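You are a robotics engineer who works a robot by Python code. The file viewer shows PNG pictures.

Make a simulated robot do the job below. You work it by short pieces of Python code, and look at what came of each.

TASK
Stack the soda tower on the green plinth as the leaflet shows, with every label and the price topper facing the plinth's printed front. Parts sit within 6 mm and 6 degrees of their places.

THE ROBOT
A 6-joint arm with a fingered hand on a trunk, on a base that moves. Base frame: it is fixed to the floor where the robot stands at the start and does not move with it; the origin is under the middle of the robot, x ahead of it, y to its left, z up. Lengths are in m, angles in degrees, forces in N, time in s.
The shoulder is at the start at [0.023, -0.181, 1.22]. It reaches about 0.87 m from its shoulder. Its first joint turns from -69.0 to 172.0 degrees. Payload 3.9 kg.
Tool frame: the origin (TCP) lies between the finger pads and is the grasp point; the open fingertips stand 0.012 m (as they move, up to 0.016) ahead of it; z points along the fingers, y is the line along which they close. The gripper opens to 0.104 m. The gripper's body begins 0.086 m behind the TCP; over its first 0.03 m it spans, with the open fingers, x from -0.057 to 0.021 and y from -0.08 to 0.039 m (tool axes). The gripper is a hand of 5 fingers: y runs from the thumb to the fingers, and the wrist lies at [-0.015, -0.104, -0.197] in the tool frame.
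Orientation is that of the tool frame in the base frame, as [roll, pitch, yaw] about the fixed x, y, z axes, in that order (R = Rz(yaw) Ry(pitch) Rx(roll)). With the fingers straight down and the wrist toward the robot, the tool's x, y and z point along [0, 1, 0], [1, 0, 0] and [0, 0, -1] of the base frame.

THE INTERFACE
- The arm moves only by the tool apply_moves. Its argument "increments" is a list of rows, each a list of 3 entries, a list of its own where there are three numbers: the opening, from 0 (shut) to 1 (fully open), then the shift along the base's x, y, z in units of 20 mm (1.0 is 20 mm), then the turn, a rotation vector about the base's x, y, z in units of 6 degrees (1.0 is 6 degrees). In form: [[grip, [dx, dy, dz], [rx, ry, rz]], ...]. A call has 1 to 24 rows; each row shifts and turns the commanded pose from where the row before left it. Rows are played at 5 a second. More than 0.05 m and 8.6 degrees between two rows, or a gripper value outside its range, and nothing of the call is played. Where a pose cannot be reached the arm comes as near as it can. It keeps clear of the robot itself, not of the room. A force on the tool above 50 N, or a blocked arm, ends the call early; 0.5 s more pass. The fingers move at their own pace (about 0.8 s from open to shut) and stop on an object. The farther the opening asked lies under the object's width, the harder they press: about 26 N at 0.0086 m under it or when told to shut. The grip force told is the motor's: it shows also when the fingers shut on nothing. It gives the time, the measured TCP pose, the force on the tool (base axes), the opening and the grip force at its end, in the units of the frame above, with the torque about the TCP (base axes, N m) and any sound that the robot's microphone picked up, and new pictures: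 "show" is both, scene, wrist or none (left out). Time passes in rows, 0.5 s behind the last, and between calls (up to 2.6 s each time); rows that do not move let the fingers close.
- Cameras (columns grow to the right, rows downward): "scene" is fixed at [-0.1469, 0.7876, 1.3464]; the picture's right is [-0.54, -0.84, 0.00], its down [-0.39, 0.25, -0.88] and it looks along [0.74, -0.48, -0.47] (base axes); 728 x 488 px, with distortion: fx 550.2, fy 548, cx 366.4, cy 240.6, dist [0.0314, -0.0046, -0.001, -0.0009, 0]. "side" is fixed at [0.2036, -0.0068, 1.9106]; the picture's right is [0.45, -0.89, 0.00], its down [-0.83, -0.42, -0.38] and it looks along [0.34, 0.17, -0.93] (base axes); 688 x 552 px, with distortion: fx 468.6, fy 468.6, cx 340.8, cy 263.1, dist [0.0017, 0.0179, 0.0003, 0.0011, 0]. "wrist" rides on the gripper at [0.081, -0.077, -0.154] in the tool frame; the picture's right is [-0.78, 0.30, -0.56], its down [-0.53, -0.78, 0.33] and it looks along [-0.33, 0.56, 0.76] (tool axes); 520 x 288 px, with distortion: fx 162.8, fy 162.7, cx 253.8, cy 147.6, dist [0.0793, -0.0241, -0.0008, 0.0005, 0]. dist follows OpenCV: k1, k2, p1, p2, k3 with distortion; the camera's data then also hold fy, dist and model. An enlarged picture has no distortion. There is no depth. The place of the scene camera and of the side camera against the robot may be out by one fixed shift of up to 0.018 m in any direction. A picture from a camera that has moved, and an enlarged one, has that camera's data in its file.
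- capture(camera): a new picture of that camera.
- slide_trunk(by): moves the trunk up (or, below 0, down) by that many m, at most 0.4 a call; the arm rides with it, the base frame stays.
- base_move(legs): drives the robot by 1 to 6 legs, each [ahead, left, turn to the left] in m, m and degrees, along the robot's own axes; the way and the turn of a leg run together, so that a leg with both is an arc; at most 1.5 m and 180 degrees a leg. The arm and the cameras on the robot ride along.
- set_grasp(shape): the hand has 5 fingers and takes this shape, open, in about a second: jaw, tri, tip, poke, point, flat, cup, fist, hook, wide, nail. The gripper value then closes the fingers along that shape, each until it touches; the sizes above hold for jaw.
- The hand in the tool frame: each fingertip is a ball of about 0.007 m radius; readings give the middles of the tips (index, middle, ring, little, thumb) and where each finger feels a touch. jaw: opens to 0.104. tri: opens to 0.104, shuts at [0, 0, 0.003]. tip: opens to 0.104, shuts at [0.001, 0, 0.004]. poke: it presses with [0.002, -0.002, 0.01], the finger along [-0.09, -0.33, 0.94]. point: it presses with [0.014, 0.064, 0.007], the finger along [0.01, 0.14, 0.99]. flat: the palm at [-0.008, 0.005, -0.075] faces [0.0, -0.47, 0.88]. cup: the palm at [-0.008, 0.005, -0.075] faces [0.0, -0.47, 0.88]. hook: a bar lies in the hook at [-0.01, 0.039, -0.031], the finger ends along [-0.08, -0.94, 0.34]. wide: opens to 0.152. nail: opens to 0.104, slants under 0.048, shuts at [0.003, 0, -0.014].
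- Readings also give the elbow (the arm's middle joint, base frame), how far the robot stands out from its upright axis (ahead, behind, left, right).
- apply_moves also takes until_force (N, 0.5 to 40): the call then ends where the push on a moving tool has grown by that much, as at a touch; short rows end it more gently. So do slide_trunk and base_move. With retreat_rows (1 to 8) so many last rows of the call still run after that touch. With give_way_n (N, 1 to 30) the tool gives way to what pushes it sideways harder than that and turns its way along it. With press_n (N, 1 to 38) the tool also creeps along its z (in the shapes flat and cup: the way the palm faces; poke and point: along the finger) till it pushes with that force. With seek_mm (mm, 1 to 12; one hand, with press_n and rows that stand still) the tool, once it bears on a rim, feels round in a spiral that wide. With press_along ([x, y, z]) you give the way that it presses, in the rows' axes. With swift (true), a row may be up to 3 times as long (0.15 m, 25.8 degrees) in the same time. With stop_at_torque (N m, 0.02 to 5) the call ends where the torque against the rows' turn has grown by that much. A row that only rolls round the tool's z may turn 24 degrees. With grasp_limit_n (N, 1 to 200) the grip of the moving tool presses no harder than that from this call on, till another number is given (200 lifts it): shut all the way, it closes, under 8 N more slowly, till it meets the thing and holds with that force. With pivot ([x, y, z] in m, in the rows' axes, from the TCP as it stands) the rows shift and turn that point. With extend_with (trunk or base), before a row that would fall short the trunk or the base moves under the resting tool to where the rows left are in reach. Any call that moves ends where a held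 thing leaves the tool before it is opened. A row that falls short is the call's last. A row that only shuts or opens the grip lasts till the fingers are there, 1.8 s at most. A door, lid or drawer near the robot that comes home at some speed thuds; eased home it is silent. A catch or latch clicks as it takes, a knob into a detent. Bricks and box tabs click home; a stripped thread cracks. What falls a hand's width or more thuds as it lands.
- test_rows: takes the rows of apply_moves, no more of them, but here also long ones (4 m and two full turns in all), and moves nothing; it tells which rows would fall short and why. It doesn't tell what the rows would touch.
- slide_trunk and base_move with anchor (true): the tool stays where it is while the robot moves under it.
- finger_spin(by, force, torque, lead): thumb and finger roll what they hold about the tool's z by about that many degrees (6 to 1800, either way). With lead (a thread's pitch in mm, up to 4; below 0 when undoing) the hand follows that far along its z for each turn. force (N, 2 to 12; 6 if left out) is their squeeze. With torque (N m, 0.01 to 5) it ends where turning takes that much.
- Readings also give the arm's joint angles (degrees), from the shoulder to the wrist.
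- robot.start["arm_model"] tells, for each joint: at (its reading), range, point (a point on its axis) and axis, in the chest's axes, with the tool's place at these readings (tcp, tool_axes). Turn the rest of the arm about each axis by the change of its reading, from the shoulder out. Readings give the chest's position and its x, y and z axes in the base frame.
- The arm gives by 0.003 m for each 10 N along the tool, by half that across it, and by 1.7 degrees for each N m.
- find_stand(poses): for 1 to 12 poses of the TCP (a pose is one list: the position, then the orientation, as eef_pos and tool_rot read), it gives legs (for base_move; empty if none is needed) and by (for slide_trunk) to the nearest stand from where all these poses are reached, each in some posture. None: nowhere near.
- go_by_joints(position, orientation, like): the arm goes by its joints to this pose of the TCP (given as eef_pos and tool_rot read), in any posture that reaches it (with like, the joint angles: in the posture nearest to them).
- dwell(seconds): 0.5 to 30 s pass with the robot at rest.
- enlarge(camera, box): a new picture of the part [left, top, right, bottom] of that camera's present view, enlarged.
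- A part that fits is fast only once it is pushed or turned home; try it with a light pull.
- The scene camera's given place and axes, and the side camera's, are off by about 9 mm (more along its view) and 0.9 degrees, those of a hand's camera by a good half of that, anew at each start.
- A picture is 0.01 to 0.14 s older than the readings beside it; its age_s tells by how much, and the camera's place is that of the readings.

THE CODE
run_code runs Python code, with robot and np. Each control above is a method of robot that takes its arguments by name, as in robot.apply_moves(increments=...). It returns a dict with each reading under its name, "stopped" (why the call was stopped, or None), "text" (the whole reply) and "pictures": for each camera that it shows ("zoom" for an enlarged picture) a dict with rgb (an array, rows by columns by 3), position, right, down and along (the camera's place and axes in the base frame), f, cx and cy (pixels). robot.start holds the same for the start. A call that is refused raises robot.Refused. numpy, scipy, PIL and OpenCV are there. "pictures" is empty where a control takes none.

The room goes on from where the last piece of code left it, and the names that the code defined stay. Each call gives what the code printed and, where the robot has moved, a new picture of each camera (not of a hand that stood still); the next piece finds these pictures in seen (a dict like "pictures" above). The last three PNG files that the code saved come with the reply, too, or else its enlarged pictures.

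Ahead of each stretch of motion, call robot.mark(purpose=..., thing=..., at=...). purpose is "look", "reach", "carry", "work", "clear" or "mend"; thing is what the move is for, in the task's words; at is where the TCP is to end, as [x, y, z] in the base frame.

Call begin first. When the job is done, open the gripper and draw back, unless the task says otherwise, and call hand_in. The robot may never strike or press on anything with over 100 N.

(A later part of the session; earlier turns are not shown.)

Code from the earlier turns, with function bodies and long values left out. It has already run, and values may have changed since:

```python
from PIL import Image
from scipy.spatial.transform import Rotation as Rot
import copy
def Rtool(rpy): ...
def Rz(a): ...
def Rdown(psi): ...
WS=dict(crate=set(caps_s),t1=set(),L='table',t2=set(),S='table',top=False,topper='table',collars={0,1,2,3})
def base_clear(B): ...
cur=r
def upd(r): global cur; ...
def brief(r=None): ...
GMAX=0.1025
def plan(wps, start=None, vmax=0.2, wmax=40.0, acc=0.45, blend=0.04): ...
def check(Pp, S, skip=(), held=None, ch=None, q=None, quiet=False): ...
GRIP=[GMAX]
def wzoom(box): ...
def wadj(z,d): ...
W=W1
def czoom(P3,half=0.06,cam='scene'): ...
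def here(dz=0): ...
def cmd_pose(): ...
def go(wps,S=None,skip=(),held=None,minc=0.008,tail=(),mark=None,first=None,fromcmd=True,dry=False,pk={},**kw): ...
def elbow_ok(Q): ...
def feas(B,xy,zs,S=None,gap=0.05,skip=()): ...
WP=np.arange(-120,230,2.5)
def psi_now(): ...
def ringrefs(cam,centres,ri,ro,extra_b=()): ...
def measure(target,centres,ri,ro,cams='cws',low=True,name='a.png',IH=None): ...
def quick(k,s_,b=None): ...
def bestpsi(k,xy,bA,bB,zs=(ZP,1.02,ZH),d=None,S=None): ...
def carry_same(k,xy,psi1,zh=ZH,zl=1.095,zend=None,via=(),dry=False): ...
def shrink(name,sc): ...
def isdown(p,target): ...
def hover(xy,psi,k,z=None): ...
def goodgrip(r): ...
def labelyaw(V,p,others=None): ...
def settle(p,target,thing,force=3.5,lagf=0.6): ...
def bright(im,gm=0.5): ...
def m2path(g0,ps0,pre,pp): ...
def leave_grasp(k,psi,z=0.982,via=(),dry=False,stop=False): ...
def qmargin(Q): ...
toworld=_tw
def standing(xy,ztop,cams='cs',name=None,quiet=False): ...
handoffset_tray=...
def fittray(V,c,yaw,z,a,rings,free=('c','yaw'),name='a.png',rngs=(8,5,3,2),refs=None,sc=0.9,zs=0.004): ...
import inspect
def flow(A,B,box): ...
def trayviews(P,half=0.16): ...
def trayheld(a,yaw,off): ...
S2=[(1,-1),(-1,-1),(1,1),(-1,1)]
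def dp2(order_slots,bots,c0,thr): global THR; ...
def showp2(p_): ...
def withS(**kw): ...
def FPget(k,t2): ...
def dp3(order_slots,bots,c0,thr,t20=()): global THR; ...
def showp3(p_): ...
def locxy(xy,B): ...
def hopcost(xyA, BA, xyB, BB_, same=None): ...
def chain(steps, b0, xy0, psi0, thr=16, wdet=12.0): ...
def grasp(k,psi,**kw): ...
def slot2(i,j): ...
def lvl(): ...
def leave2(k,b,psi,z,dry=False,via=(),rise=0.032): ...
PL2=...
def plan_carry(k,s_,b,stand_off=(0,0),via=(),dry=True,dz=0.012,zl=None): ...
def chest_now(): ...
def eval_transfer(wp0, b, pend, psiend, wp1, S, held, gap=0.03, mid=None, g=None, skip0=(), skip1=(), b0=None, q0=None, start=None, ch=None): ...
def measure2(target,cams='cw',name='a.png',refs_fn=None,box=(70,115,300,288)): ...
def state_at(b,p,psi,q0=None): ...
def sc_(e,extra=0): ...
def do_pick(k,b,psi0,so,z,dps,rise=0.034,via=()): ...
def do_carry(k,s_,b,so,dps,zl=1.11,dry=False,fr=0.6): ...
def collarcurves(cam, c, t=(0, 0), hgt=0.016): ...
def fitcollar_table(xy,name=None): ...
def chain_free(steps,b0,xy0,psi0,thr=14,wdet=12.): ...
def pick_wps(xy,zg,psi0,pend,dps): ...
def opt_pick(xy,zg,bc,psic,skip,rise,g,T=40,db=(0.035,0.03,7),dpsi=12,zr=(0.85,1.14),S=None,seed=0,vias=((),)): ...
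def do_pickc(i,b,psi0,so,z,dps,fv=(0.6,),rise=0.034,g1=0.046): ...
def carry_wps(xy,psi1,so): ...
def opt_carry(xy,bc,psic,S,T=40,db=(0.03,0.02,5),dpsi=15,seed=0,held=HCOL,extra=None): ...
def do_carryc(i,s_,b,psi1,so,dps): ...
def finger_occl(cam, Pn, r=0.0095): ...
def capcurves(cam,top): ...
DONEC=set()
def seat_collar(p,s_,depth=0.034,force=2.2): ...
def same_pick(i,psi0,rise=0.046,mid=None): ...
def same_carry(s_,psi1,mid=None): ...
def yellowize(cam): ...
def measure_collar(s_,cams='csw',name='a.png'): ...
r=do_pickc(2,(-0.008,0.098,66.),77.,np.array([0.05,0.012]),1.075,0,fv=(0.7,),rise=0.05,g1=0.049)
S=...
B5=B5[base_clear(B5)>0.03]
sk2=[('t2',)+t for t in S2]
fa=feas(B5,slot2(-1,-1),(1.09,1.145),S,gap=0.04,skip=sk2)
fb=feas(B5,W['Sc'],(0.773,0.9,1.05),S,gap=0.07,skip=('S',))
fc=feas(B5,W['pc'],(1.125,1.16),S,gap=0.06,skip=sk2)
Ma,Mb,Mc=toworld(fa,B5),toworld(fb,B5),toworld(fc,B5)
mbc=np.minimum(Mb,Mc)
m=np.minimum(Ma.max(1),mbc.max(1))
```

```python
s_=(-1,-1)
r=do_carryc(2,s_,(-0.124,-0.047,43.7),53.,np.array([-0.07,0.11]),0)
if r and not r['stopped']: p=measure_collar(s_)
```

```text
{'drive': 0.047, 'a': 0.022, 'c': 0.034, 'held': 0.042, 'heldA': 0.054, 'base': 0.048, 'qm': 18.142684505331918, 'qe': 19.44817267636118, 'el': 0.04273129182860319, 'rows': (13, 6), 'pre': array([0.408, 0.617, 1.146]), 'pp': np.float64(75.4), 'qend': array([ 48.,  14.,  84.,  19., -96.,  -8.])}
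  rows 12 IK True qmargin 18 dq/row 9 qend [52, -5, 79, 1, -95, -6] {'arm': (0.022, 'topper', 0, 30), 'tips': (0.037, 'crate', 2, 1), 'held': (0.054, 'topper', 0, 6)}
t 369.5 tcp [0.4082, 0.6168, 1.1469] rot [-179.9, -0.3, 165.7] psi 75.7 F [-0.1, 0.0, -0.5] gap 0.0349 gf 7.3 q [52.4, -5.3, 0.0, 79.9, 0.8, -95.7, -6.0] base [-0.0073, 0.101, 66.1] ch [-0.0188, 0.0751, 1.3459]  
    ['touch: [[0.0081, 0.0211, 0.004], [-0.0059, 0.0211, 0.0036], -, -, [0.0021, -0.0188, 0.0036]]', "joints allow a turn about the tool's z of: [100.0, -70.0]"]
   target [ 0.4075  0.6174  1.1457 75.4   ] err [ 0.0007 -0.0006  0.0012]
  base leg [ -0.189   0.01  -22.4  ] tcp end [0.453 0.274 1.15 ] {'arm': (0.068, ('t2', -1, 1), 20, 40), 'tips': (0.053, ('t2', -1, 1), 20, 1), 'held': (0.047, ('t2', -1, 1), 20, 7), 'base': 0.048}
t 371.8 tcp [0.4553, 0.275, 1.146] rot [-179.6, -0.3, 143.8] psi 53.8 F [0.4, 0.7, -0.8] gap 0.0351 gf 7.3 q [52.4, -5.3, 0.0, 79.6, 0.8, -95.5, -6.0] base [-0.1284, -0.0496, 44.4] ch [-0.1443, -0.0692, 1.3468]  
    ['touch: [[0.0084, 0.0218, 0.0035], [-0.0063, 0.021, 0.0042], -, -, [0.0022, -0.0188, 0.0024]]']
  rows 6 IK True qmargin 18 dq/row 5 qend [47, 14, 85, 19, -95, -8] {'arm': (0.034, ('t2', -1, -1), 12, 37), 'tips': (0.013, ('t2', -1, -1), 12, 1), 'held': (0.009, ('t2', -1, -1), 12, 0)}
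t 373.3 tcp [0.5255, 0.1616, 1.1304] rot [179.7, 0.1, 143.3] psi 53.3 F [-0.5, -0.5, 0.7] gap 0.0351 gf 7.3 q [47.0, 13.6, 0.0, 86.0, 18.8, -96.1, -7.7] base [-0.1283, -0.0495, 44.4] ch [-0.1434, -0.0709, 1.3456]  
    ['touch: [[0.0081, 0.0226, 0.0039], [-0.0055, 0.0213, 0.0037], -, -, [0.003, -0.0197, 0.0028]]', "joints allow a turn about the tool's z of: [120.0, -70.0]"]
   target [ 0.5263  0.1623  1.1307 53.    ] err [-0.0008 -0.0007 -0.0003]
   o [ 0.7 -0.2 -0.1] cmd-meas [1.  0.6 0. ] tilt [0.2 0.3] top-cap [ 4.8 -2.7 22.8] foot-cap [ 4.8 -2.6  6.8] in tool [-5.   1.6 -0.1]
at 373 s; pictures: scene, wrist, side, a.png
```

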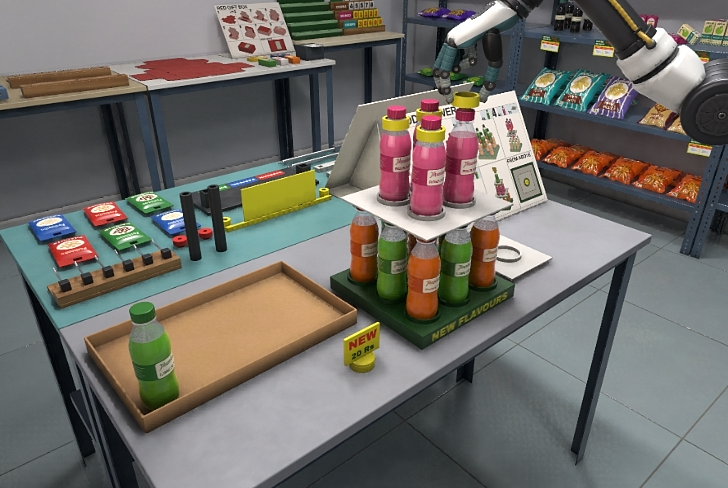

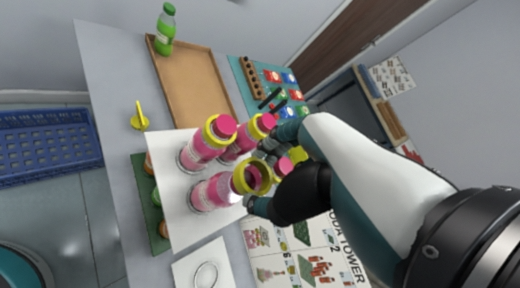

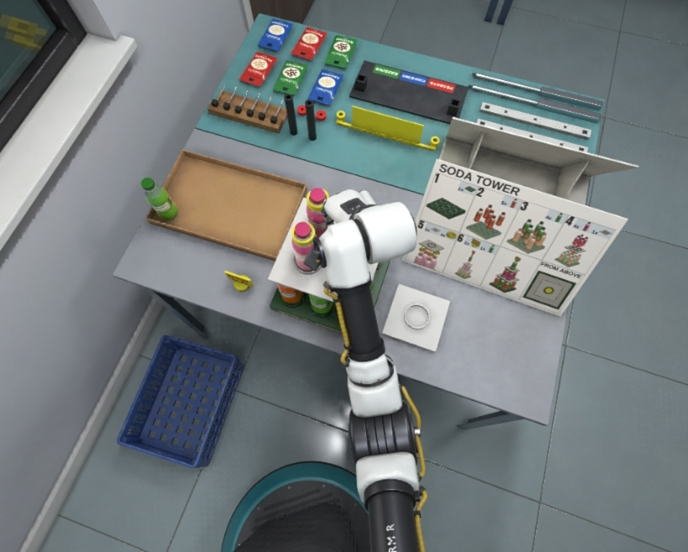

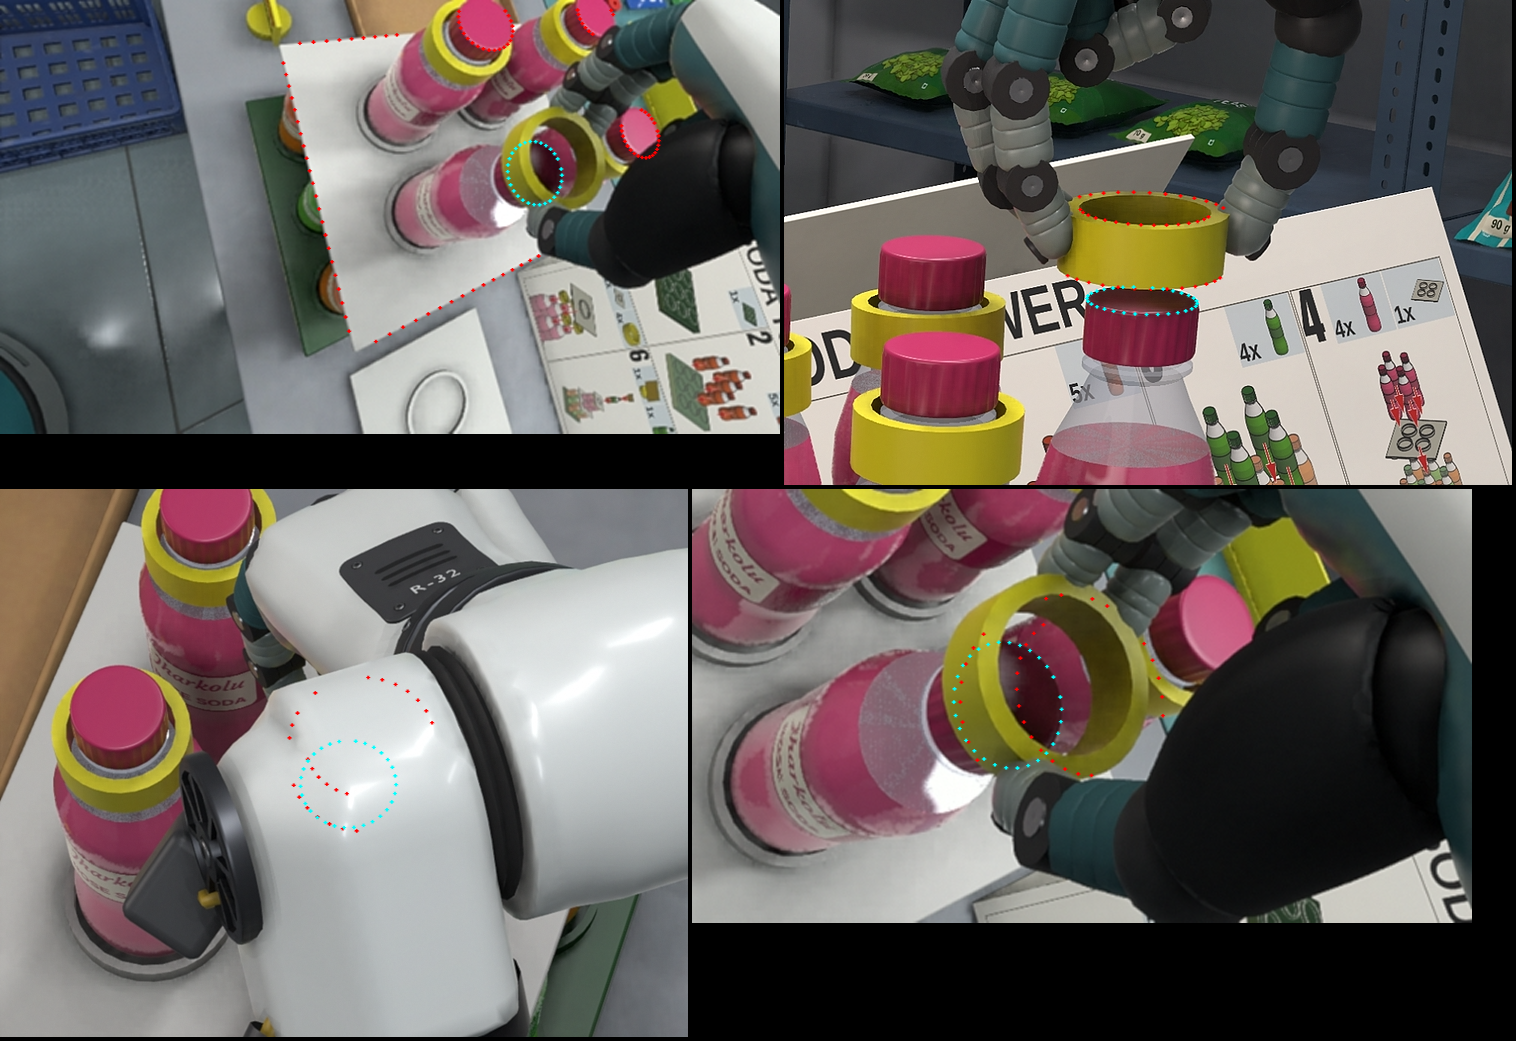

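```python
src=inspect.getsource(measure_collar).replace("def measure_collar(s_,cams='csw',name='a.png'):","def measure_collar(s_,cams='csw',name='a.png',init=(-0.003,0.001,-0.0025)):").replace("Rr@[-0.003,0.001,-0.0025]","Rr@np.array(init)")
exec(src)
p=measure_collar(s_,cams='cw',init=(0.003,0.001,-0.001))
```

```text
o [ 0.  -1.   0.4] cmd-meas [1.  0.6 0. ] tilt [0.1 0.5] top-cap [ 0.4  1.5 24.2] foot-cap [0.5 1.6 8.2] in tool [ 0.9  3.3 -1. ]
at 373 s; pictures: scene, wrist, side, a.png
```

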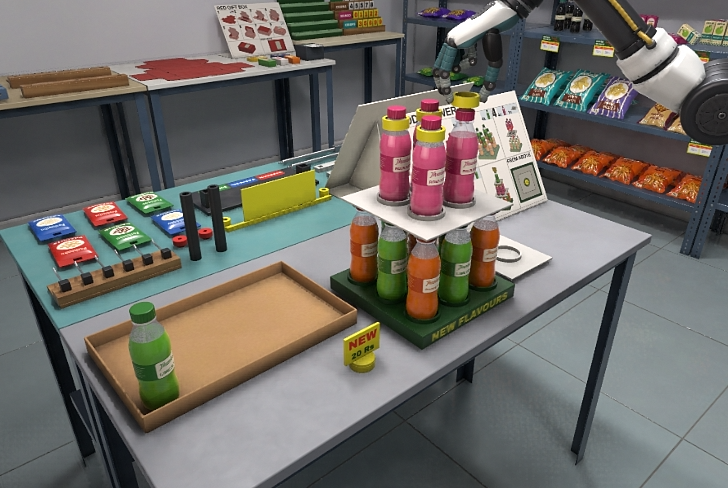

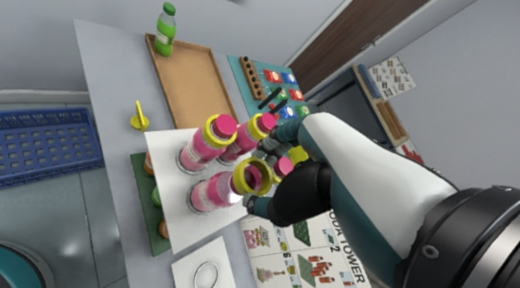

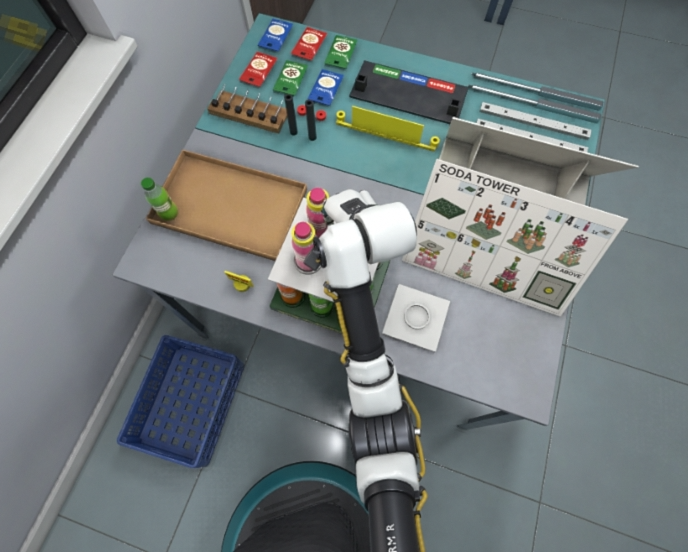

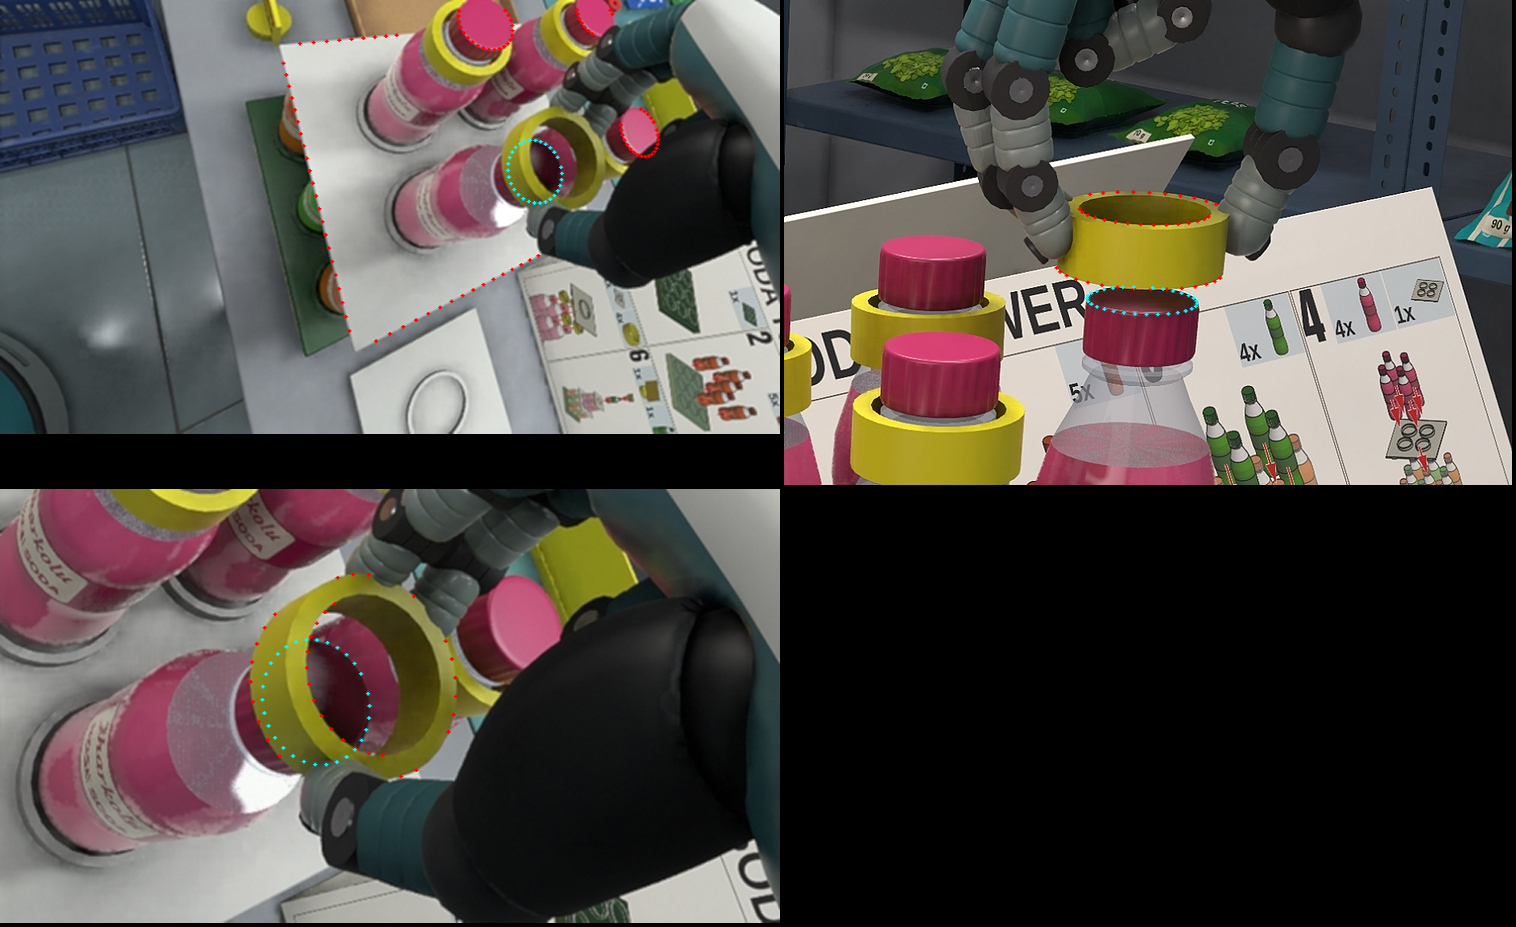

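```python
r=seat_collar(p,s_,depth=0.0335,force=2.2)
p=measure_collar(s_,cams='cw',init=(0.001,0.003,-0.002))
P0=np.r_[W['Sc'],0.7613]; V={'c':czoom(P0,0.09,'scene'),'s':czoom(P0,0.09,'side')}
pS=fittray({'s':V['s']},P0[:2],W['Syaw'],P0[2],W['Sa'],[(0,0)],free=('c','yaw'),name='b.png',rngs=(6,4,3,2)); print(pS['c'],np.degrees(pS['yaw']),W['Sc'],np.degrees(W['Syaw']))
```

```text
tcp [0.5267, 0.161, 1.0896] aim [0.5246 0.1599 1.0887] F [0.1, 0.0, 1.3] None
   o [-0.2 -0.5 -0.7] cmd-meas [-1.5 -0.2 -0.8] tilt [ 2.3 -1.6] top-cap [ -0.3   0.  -16.6] foot-cap [  0.4  -0.4 -32.6] in tool [ 1.5  1.2 -2. ]
[ 0.5668 -0.0266] 7.169873722106352 [ 0.5667 -0.0266] 7.167644773825196
at 376 s; pictures: scene, wrist, side, a.png, b.png
```

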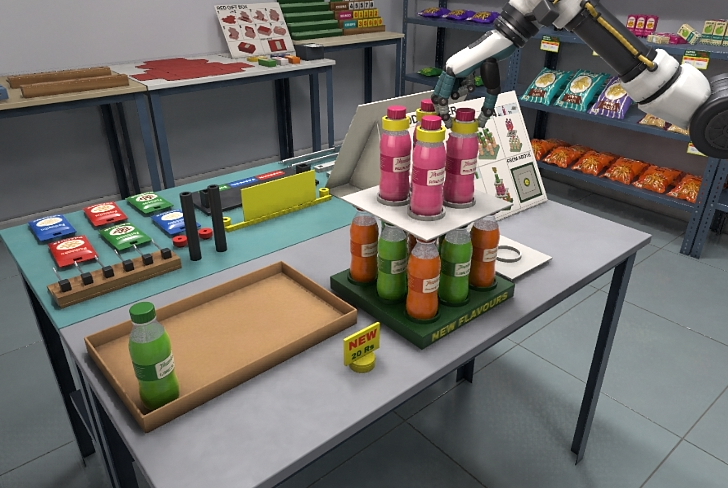

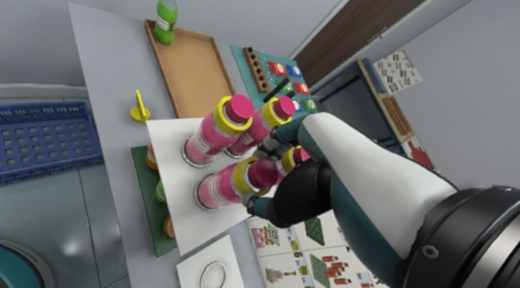

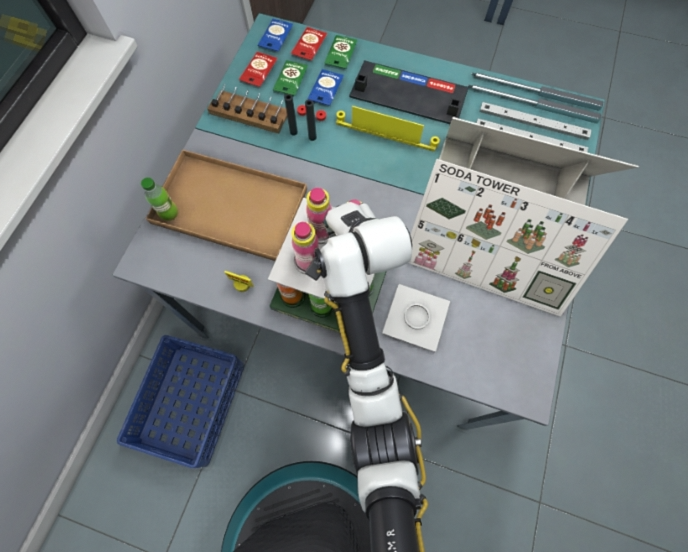

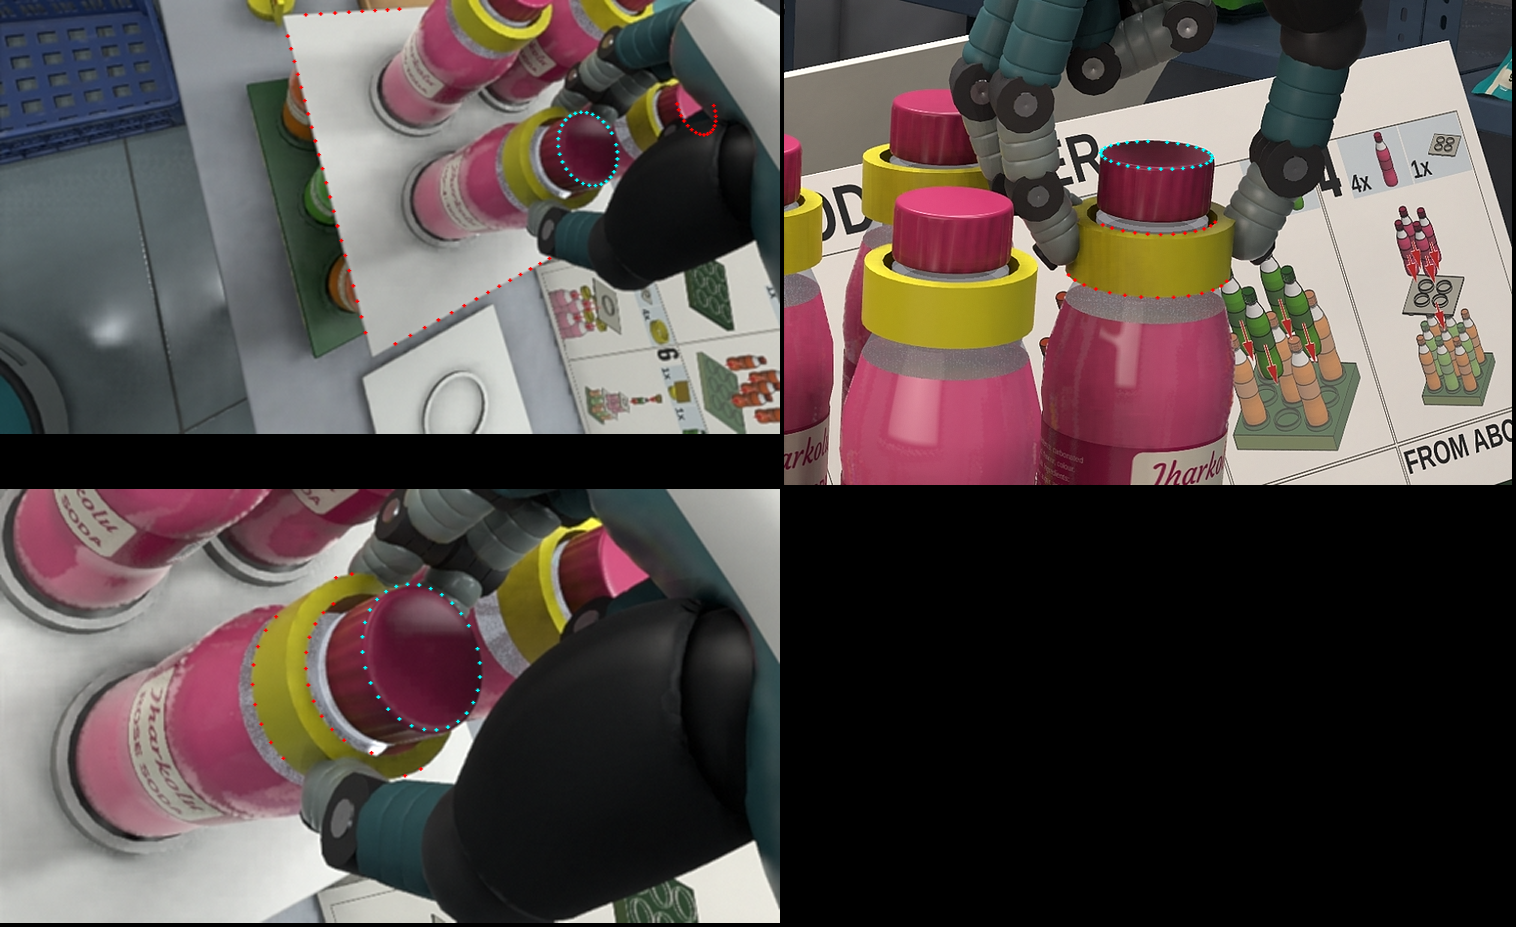

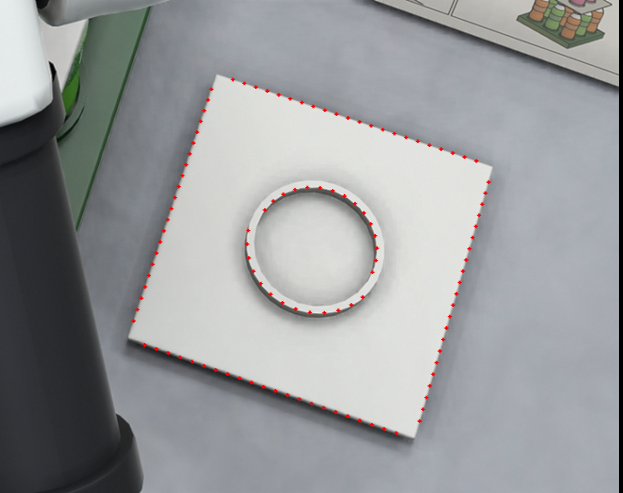

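```python
DONEC.add((-1,-1)); WS['collars']=set()
h=here(); ps=psi_now(); psiS=42.; xyS=np.array([0.5667,-0.0266])
wp=[dict(p=h+[0,0,0.046],psi=ps,b=0.012),dict(p=[0.545,0.03,1.125],psi=47,b=0.06,g=0.06),dict(p=np.r_[xyS,0.95],psi=psiS,b=0.06,g=0.074),dict(p=np.r_[xyS,0.797],psi=psiS,v=0.15)]
Pp=plan(wp,dict(p=cmd_pose(),psi=ps,g=0.049)); ok,Qs,out=check(Pp,WS,skip=['S']); check(Pp[4:],WS,skip=['S','table'],q=Qs[8]); print(elbow_ok(Qs).min())
r=go(wp,first=0.049,skip=['S'],mark=('reach','small tray'))
for s_ in S2: PL2[s_]=standing(slot2(*s_),lvl()[1],'cs')
Image.fromarray(czoom(np.r_[W['pc'],1.085],0.06)['rgb']).save('b.png')
o=handoffset_tray(W['Sc'],W['Syaw'],0.7613,W['Sa'],[(0,0)],'a.png'); print(o.round(4),(cmd_pose()-here()).round(4),cur['fingertips'])
```

```text
rows 17 IK True qmargin 18 dq/row 7 qend [21, 27, 56, 37, -45, -18] {'arm': (0.012, ('t2', -1, -1), 0, 42), 'tips': (0.002, ('t2', -1, -1), 0, 1)}
  rows 13 IK True qmargin 18 dq/row 7 qend [21, 27, 56, 37, -45, -18] {'arm': (0.034, ('t2', -1, -1), 0, 37), 'tips': (0.015, ('t2', -1, -1), 0, 0)}
0.11171251918213113
  rows 18 IK True qmargin 18 dq/row 7 qend [21, 27, 56, 37, -45, -18] {'arm': (0.012, ('t2', -1, -1), 0, 42), 'tips': (0.002, ('t2', -1, -1), 0, 1)}
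t 380.6 tcp [0.5676, -0.0269, 0.7953] rot [-179.3, 0.2, 132.2] psi 42.2 F [-0.2, -0.7, 0.1] gap 0.0745 gf 0.0 q [20.3, 27.1, 0.0, 57.6, 35.3, -45.6, -16.9] base [-0.1283, -0.0495, 44.4] ch [-0.1428, -0.0717, 1.3459]  
    ["joints allow a turn about the tool's z of: [90.0, -30.0]"]
   target [ 0.5667 -0.0266  0.797  42.    ] err [ 0.0009 -0.0003 -0.0017]
standing [0.6041 0.1736 1.1078] off mm [0.5 0.5 0.1] label {'sL': 11.9, 'sR': -0.8}
standing [0.5263 0.1623 1.1076] off mm [ 0.  -0.6 -0.1] label {'cL': 0.2, 'sR': 0.4}
standing [0.5955 0.2502 1.1076] off mm [ 2.2 -0.3 -0.1] label {'cL': -1.1, 'sR': -0.3}
standing [0.5168 0.2399 1.1077] off mm [ 0.9 -0.2 -0. ] label {'cL': -0.3, 'sR': 0.2}
[ 0.0005 -0.0002  0.0003 -0.001  -0.0012  0.0039] [-0.0009  0.0001  0.001 ] [[0.0094, 0.0447, 0.0037], [-0.009, 0.0439, 0.0033], [-0.0251, -0.0071, -0.0551], [-0.0371, -0.0084, -0.0614], [-0.0004, -0.0448, 0.0028]]
at 381 s; pictures: scene, wrist, side, b.png, a.png
```

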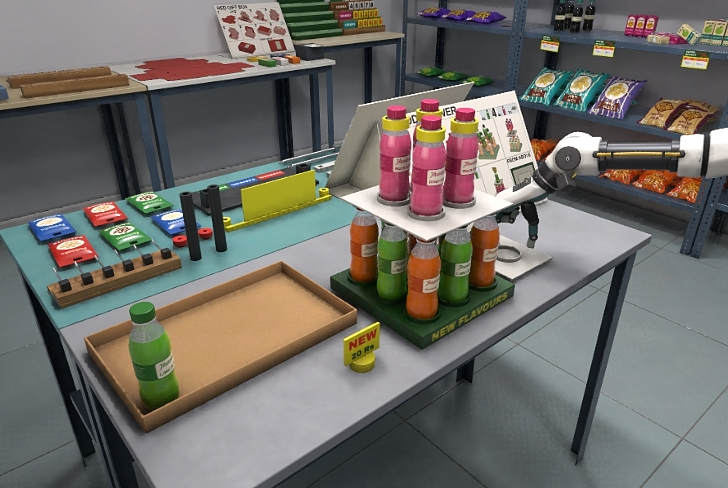

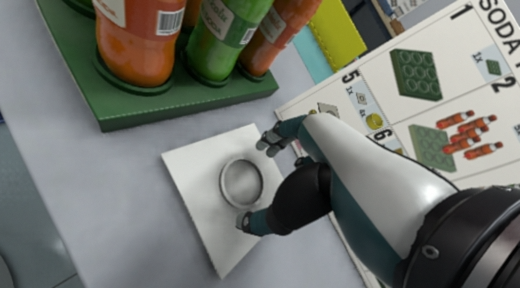

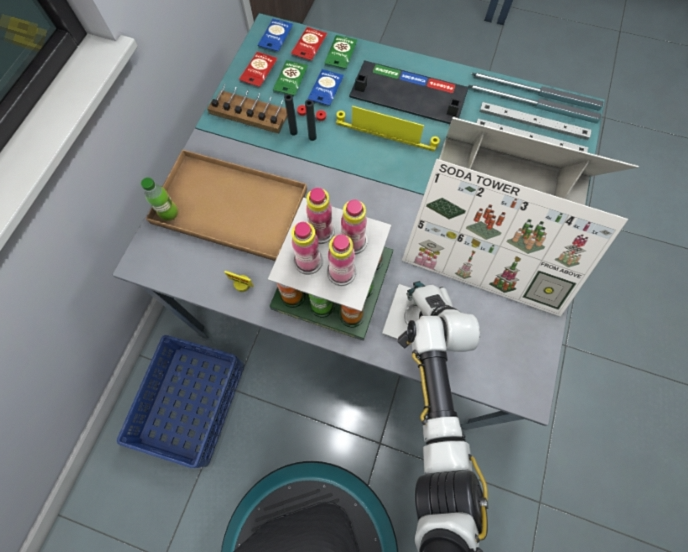

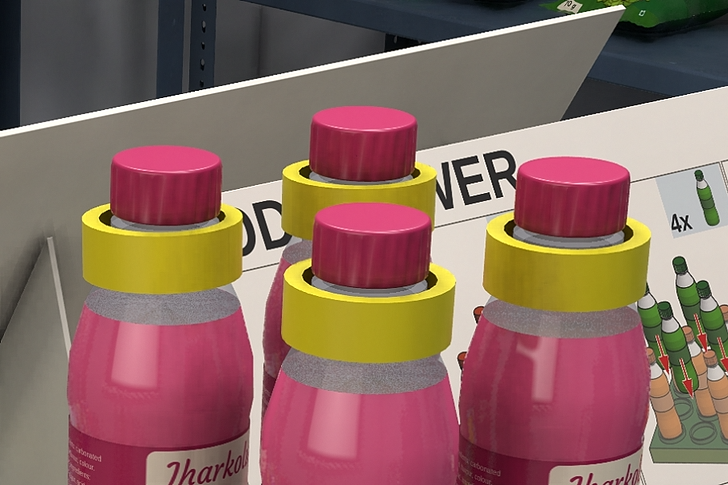

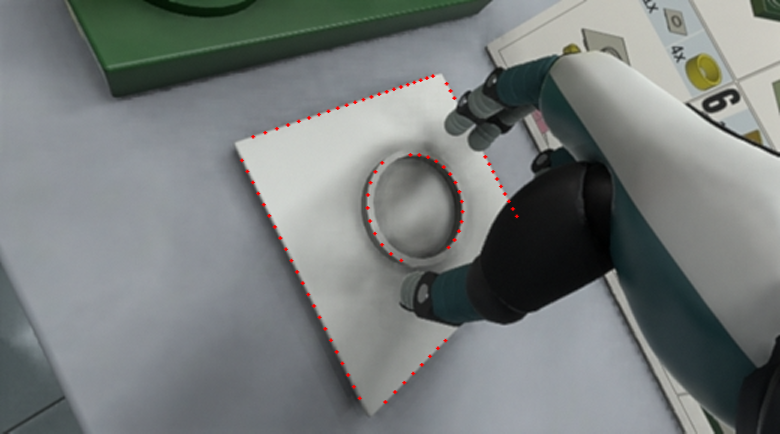

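```python
h=here(); d=np.r_[xyS-(h[:2]+o[:2])-(cmd_pose()-h)[:2]*0.5,0]; dz=0.7705-cmd_pose()[2]; g_=0.072/GMAX
rv=np.degrees(Rot.from_matrix(Rdown(psiS)@Rtool(cur['tool_rot']).T).as_rotvec())*0.5/6
rows=[[g_,((d*0.7+[0,0,dz*0.35])/0.02).tolist(),rv.tolist()],[g_,((d*0.3+[0,0,dz*0.35])/0.02).tolist(),[0,0,0]],[g_,[0,0,dz*0.15/0.02],[0,0,0]],[g_,[0,0,dz*0.15/0.02],[0,0,0]]]
robot.mark(purpose='reach',thing='small tray',at=[float(xyS[0]),float(xyS[1]),0.772])
r=upd(robot.apply_moves(increments=rows,until_force=3.0)); GRIP[0]=0.072; brief(); print(cur['fingertips'])
r=upd(robot.apply_moves(increments=[[0.,[0,0,0],[0,0,0]]]*3,grasp_limit_n=6.5,press_n=4)); GRIP[0]=0.; print(r['text'])
Image.fromarray(wzoom([205,115,315,245])['rgb']).save('a.png'); Image.fromarray(czoom(here(),0.05)['rgb']).save('b.png')
```

```text
t 382.5 tcp [0.5663, -0.026, 0.7748] rot [-180.0, 0.0, 132.2] psi 42.2 F [-0.3, -0.2, 1.4] gap 0.0734 gf 0.1 q [22.3, 25.8, 0.0, 51.2, 37.1, -41.3, -21.0] base [-0.1283, -0.0495, 44.4] ch [-0.1428, -0.0716, 1.3459] STOP: stopped in row 4: the force on the tool changed by as much as was asked; the commanded pose now lies on the row's line, as far along as the tool got
    ['touch: [-, [-0.0129, 0.0437, 0.0116], -, -, -]', "joints allow a turn about the tool's z of: [80.0, -20.0]", "stopped in row 4: the force on the tool changed by as much as was asked; the commanded pose now lies on the row's line, as far along as the tool got"]
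[[0.0094, 0.0447, 0.0037], [-0.0083, 0.0428, 0.0038], [-0.0251, -0.0071, -0.0551], [-0.0371, -0.0084, -0.0614], [-0.0001, -0.0438, 0.0026]]
clock: 384.4
eef_pos: [0.5658, -0.0261, 0.7731]
tool_rot: [179.9, 0.0, 132.2]
force: [-1.5, 0.6, 4.4]
mean force: [-0.96, 0.36, 4.19]
wrist_torque: [0.04, -0.11, 0.03]
finger_gap: 0.0552
grip_force: 6.1
shape: tri
fingertips: [[0.0095, 0.0353, 0.0043], [-0.0089, 0.0339, 0.0038], [-0.0237, -0.0072, -0.0633], [-0.0361, -0.0071, -0.0696], [0.0006, -0.0359, 0.0022]]
touch: [[0.0077, 0.0327, 0.0058], [-0.009, 0.0304, 0.0071], -, -, [-0.0013, -0.0298, 0.0042]]
joint angles: [22.2, 25.8, 0.0, 51.1, 37.2, -41.1, -21.1]
elbow: [0.2081, -0.1765, 1.0829]
joints allow a turn about the tool's z of: [80.0, -20.0]
trunk travel left (down, up): [-0.449, 0.008]
robot x, y, heading: [-0.1283, -0.0495, 44.4]
stands out: [0.577, 0.293, 0.284, 0.53]
chest position: [-0.1434, -0.0716, 1.3455]
chest axes: [[0.7156, 0.6985, -0.0007], [-0.6985, 0.7156, 0.0028], [0.0025, -0.0015, 1.0]]
at 384 s; pictures: scene, wrist, side, a.png, b.png
```

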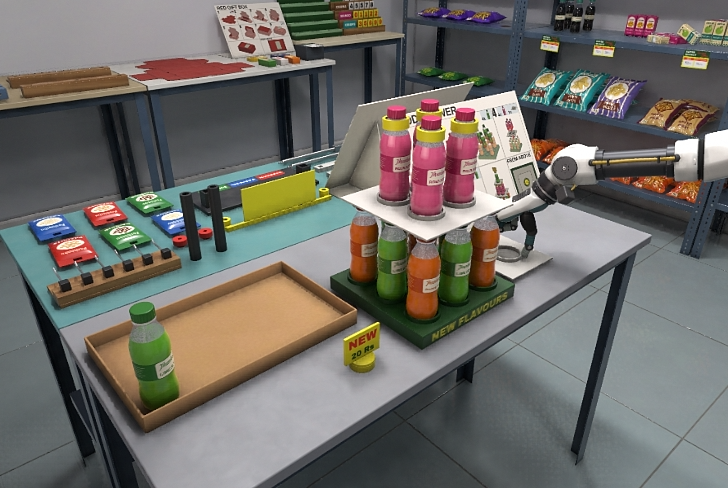

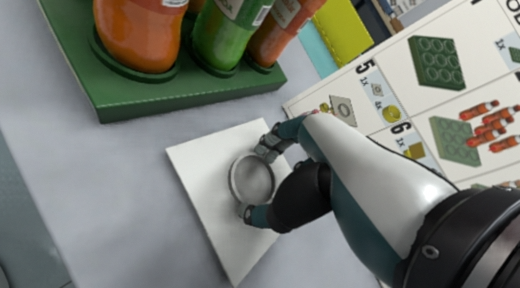

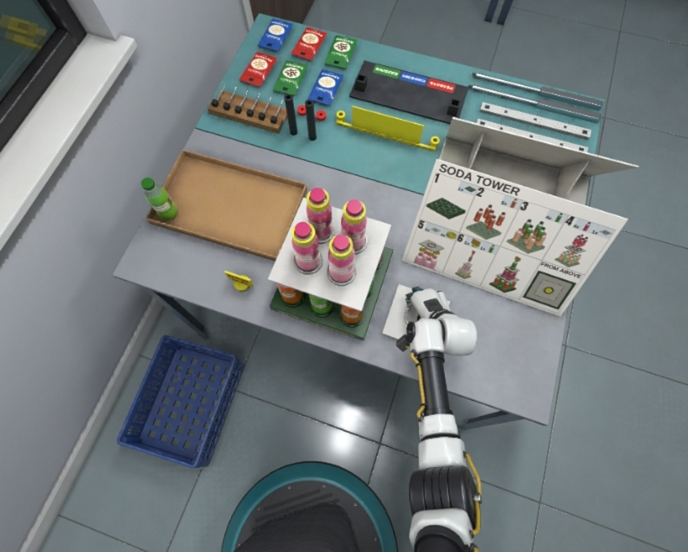

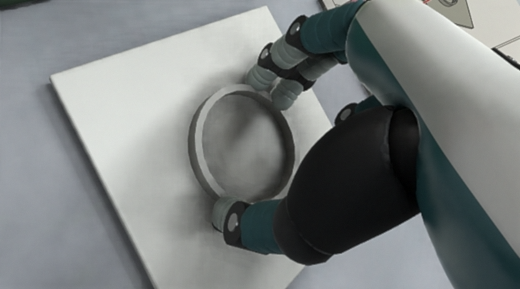

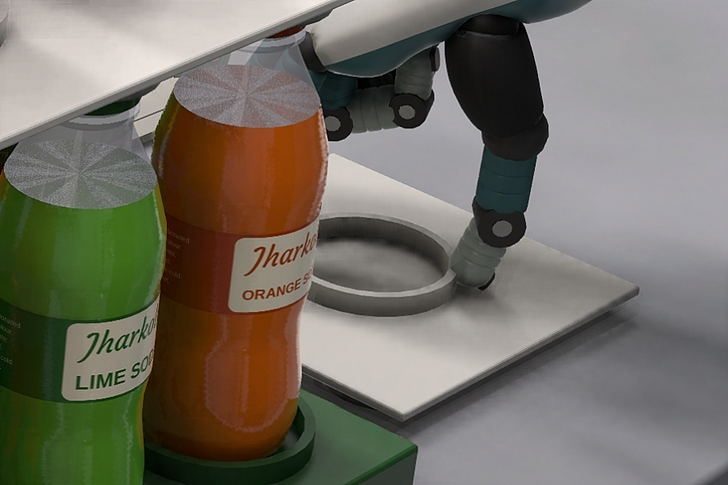

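```python
p0=here()
robot.mark(purpose='carry',thing='small tray',at=(p0+[0,0,0.03]).tolist())
rows=[[0.,[0,0,d/0.02],[0,0,0]] for d in (0.002,0.003,0.005,0.007,0.007,0.005,0.003)]
r=upd(robot.apply_moves(increments=rows)); print(r['text'])
Image.fromarray(wzoom([205,115,315,245])['rgb']).save('a.png'); Image.fromarray(czoom(here(),0.05)['rgb']).save('b.png')
```

```text
clock: 386.2
eef_pos: [0.5665, -0.0256, 0.8042]
tool_rot: [-179.9, 0.0, 132.2]
force: [0.2, -0.2, -0.5]
wrist_torque: [0.03, 0.0, 0.0]
finger_gap: 0.055
grip_force: 6.0
shape: tri
fingertips: [[0.0095, 0.0353, 0.0043], [-0.0089, 0.0339, 0.0038], [-0.025, -0.0039, -0.0647], [-0.0368, -0.0059, -0.0705], [0.0003, -0.0349, 0.0026]]
touch: [[0.0063, 0.0329, 0.0033], [-0.0074, 0.0295, 0.0038], -, -, [-0.0011, -0.03, 0.0037]]
joint angles: [19.0, 27.6, 0.0, 60.7, 35.1, -46.6, -15.1]
elbow: [0.2047, -0.1932, 1.0785]
joints allow a turn about the tool's z of: [100.0, -30.0]
trunk travel left (down, up): [-0.449, 0.008]
robot x, y, heading: [-0.1283, -0.0495, 44.4]
stands out: [0.577, 0.293, 0.284, 0.53]
chest position: [-0.143, -0.0726, 1.3468]
chest axes: [[0.7156, 0.6985, -0.0013], [-0.6985, 0.7156, 0.0035], [0.0034, -0.0016, 1.0]]
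at 386 s; pictures: scene, wrist, side, a.png, b.png
```

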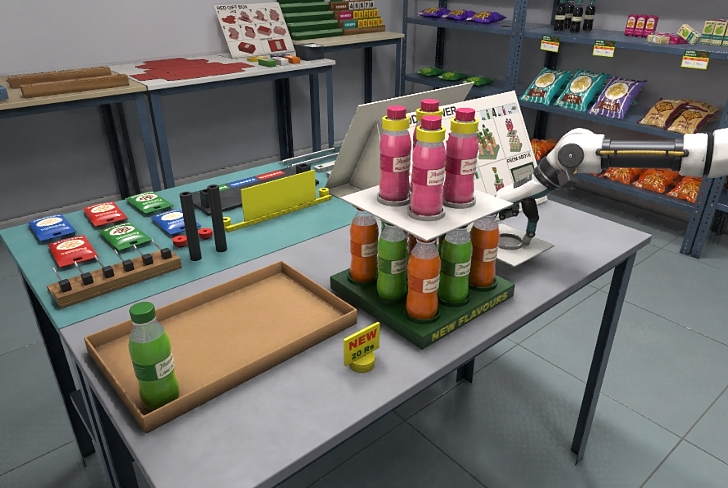

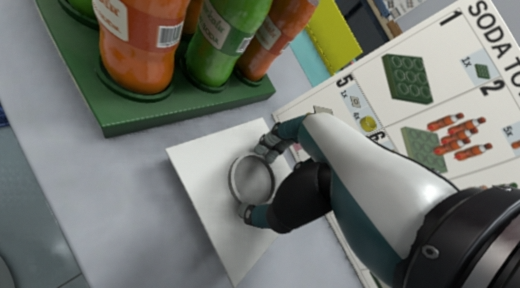

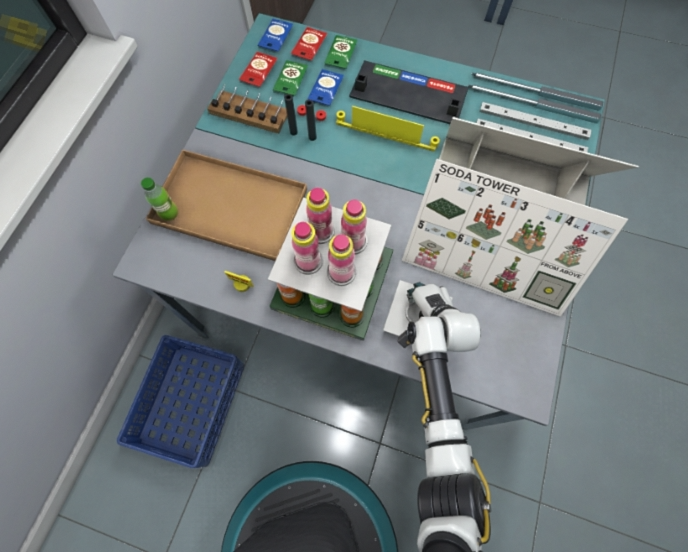

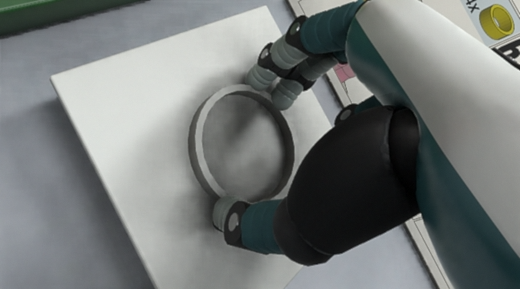

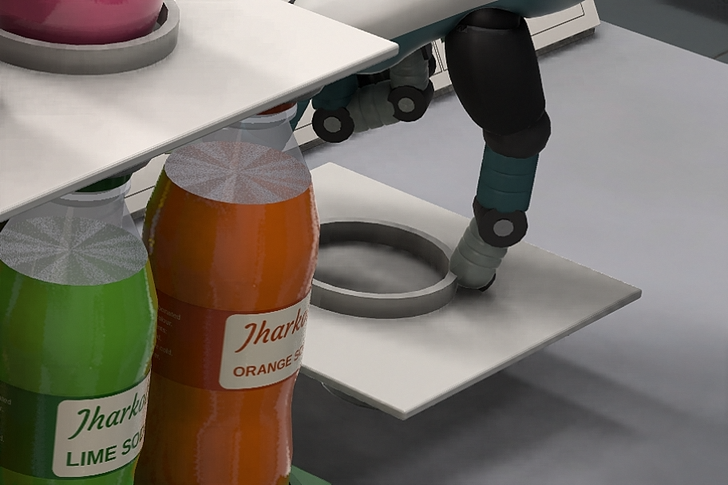

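```python
Cp=np.array([PL2[s_][:2] for s_ in S2]); cmean=Cp.mean(0); Lq=np.array(S2)*W['Ls']; dC_=Cp-cmean
yawS=np.degrees(np.arctan2((Lq[:,0]*dC_[:,1]-Lq[:,1]*dC_[:,0]).sum(),(Lq*dC_).sum())); print(cmean,yawS,((dC_-Lq@Rz(yawS)[:2,:2].T)*1000).round(1))
V={'s':czoom(here(-0.012),0.09,'side'),'w':wadj(wzoom([130,90,330,288]),W['dW'])}
pS=fittray({'w':V['w']},here()[:2],W['Syaw'],here()[2]-0.012,W['Sa'],[(0,0)],free=('c','yaw','z','tilt'),name=None,rngs=(8,5,3,2))
offS=np.r_[pS['c'],pS['z']]-here(); print(offS.round(4),np.degrees(pS['yaw']),np.degrees(pS['tilt']))
dy=yawS-np.degrees(pS['yaw']); psi1=psi_now()+dy; tgt=np.r_[cmean,1.111]-Rz(dy)@offS; h=here()
wp=[dict(p=[h[0]-0.003,h[1],1.158],psi=psi1,b=0.05,v=0.17),dict(p=tgt+[0,-0.025,0.029],psi=psi1,v=0.17,b=0.02),dict(p=tgt+[0,0,0.019],psi=psi1,v=0.09)]
HS=trayheld(W['Sa'],8.,offS)
r=go(wp,skip=['S'],held=HS,pk=dict(acc=0.3),mark=('carry','small tray'))
def measure_small(z0,name='a.png'):
    P0=np.r_[here()[:2]+offS[:2],z0]; V={'c':czoom(P0,0.09,'scene'),'s':czoom(P0,0.09,'side'),'w':wadj(wzoom([130,90,330,288]),W['dW'])}
    p=fittray(V,P0[:2],np.radians(yawS),P0[2],W['Sa'],[(0,0)],free=('c','yaw','z','tilt','o'),name=name,rngs=(8,5,3,2))
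    print('c-target mm',((p['c']-cmean)*1000).round(1),'yaw',np.degrees(p['yaw']).round(2),'z',round(p['z'],4),'tilt',np.degrees(p['tilt']).round(2),'o',(p['o'][:3]*1000).round(1),'cmd-meas',((cmd_pose()-here())*1000).round(1)); return p
if r and not r['stopped']: p=measure_small(here()[2]+offS[2])
```

```text
[0.5607 0.2065] 7.260179408204065 [[-0.2  0.9]
 [-0.6 -0.6]
 [ 1.1  0.1]
 [-0.2 -0.3]]
[-0.0001 -0.0014 -0.0125] 7.470178143468581 [0.2883 0.2053]
  rows 20 IK True qmargin 17 dq/row 8 qend [57, 8, 67, 6, -87, -1] {'arm': (0.043, ('t2', 1, 1), 40, 37), 'tips': (0.027, ('t2', 1, 1), 40, 0), 'held': (0.014, ('t2', 1, -1), 40, 55)}
t 387.9 tcp [0.5637, -0.027, 0.9193] rot [179.9, 0.2, 132.0] psi 42.0 F [-0.2, 0.0, -1.0] gap 0.0314 gf 0.1 q [14.3, 35.9, 0.0, 84.2, 35.7, -62.4, -1.4] base [-0.1283, -0.0495, 44.4] ch [-0.1428, -0.0726, 1.3468] STOP: stopped in row 7: the held thing left the tool; the commanded pose is now the measured one
    ["joints allow a turn about the tool's z of: [130.0, -60.0]", 'stopped in row 7: the held thing left the tool; the commanded pose is now the measured one']
   target [ 0.5608  0.2079  1.1425 41.99  ] err [ 0.0029 -0.2349 -0.2232]
at 388 s; pictures: scene, wrist, side, 847_zoom.png, 848_zoom.png
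```

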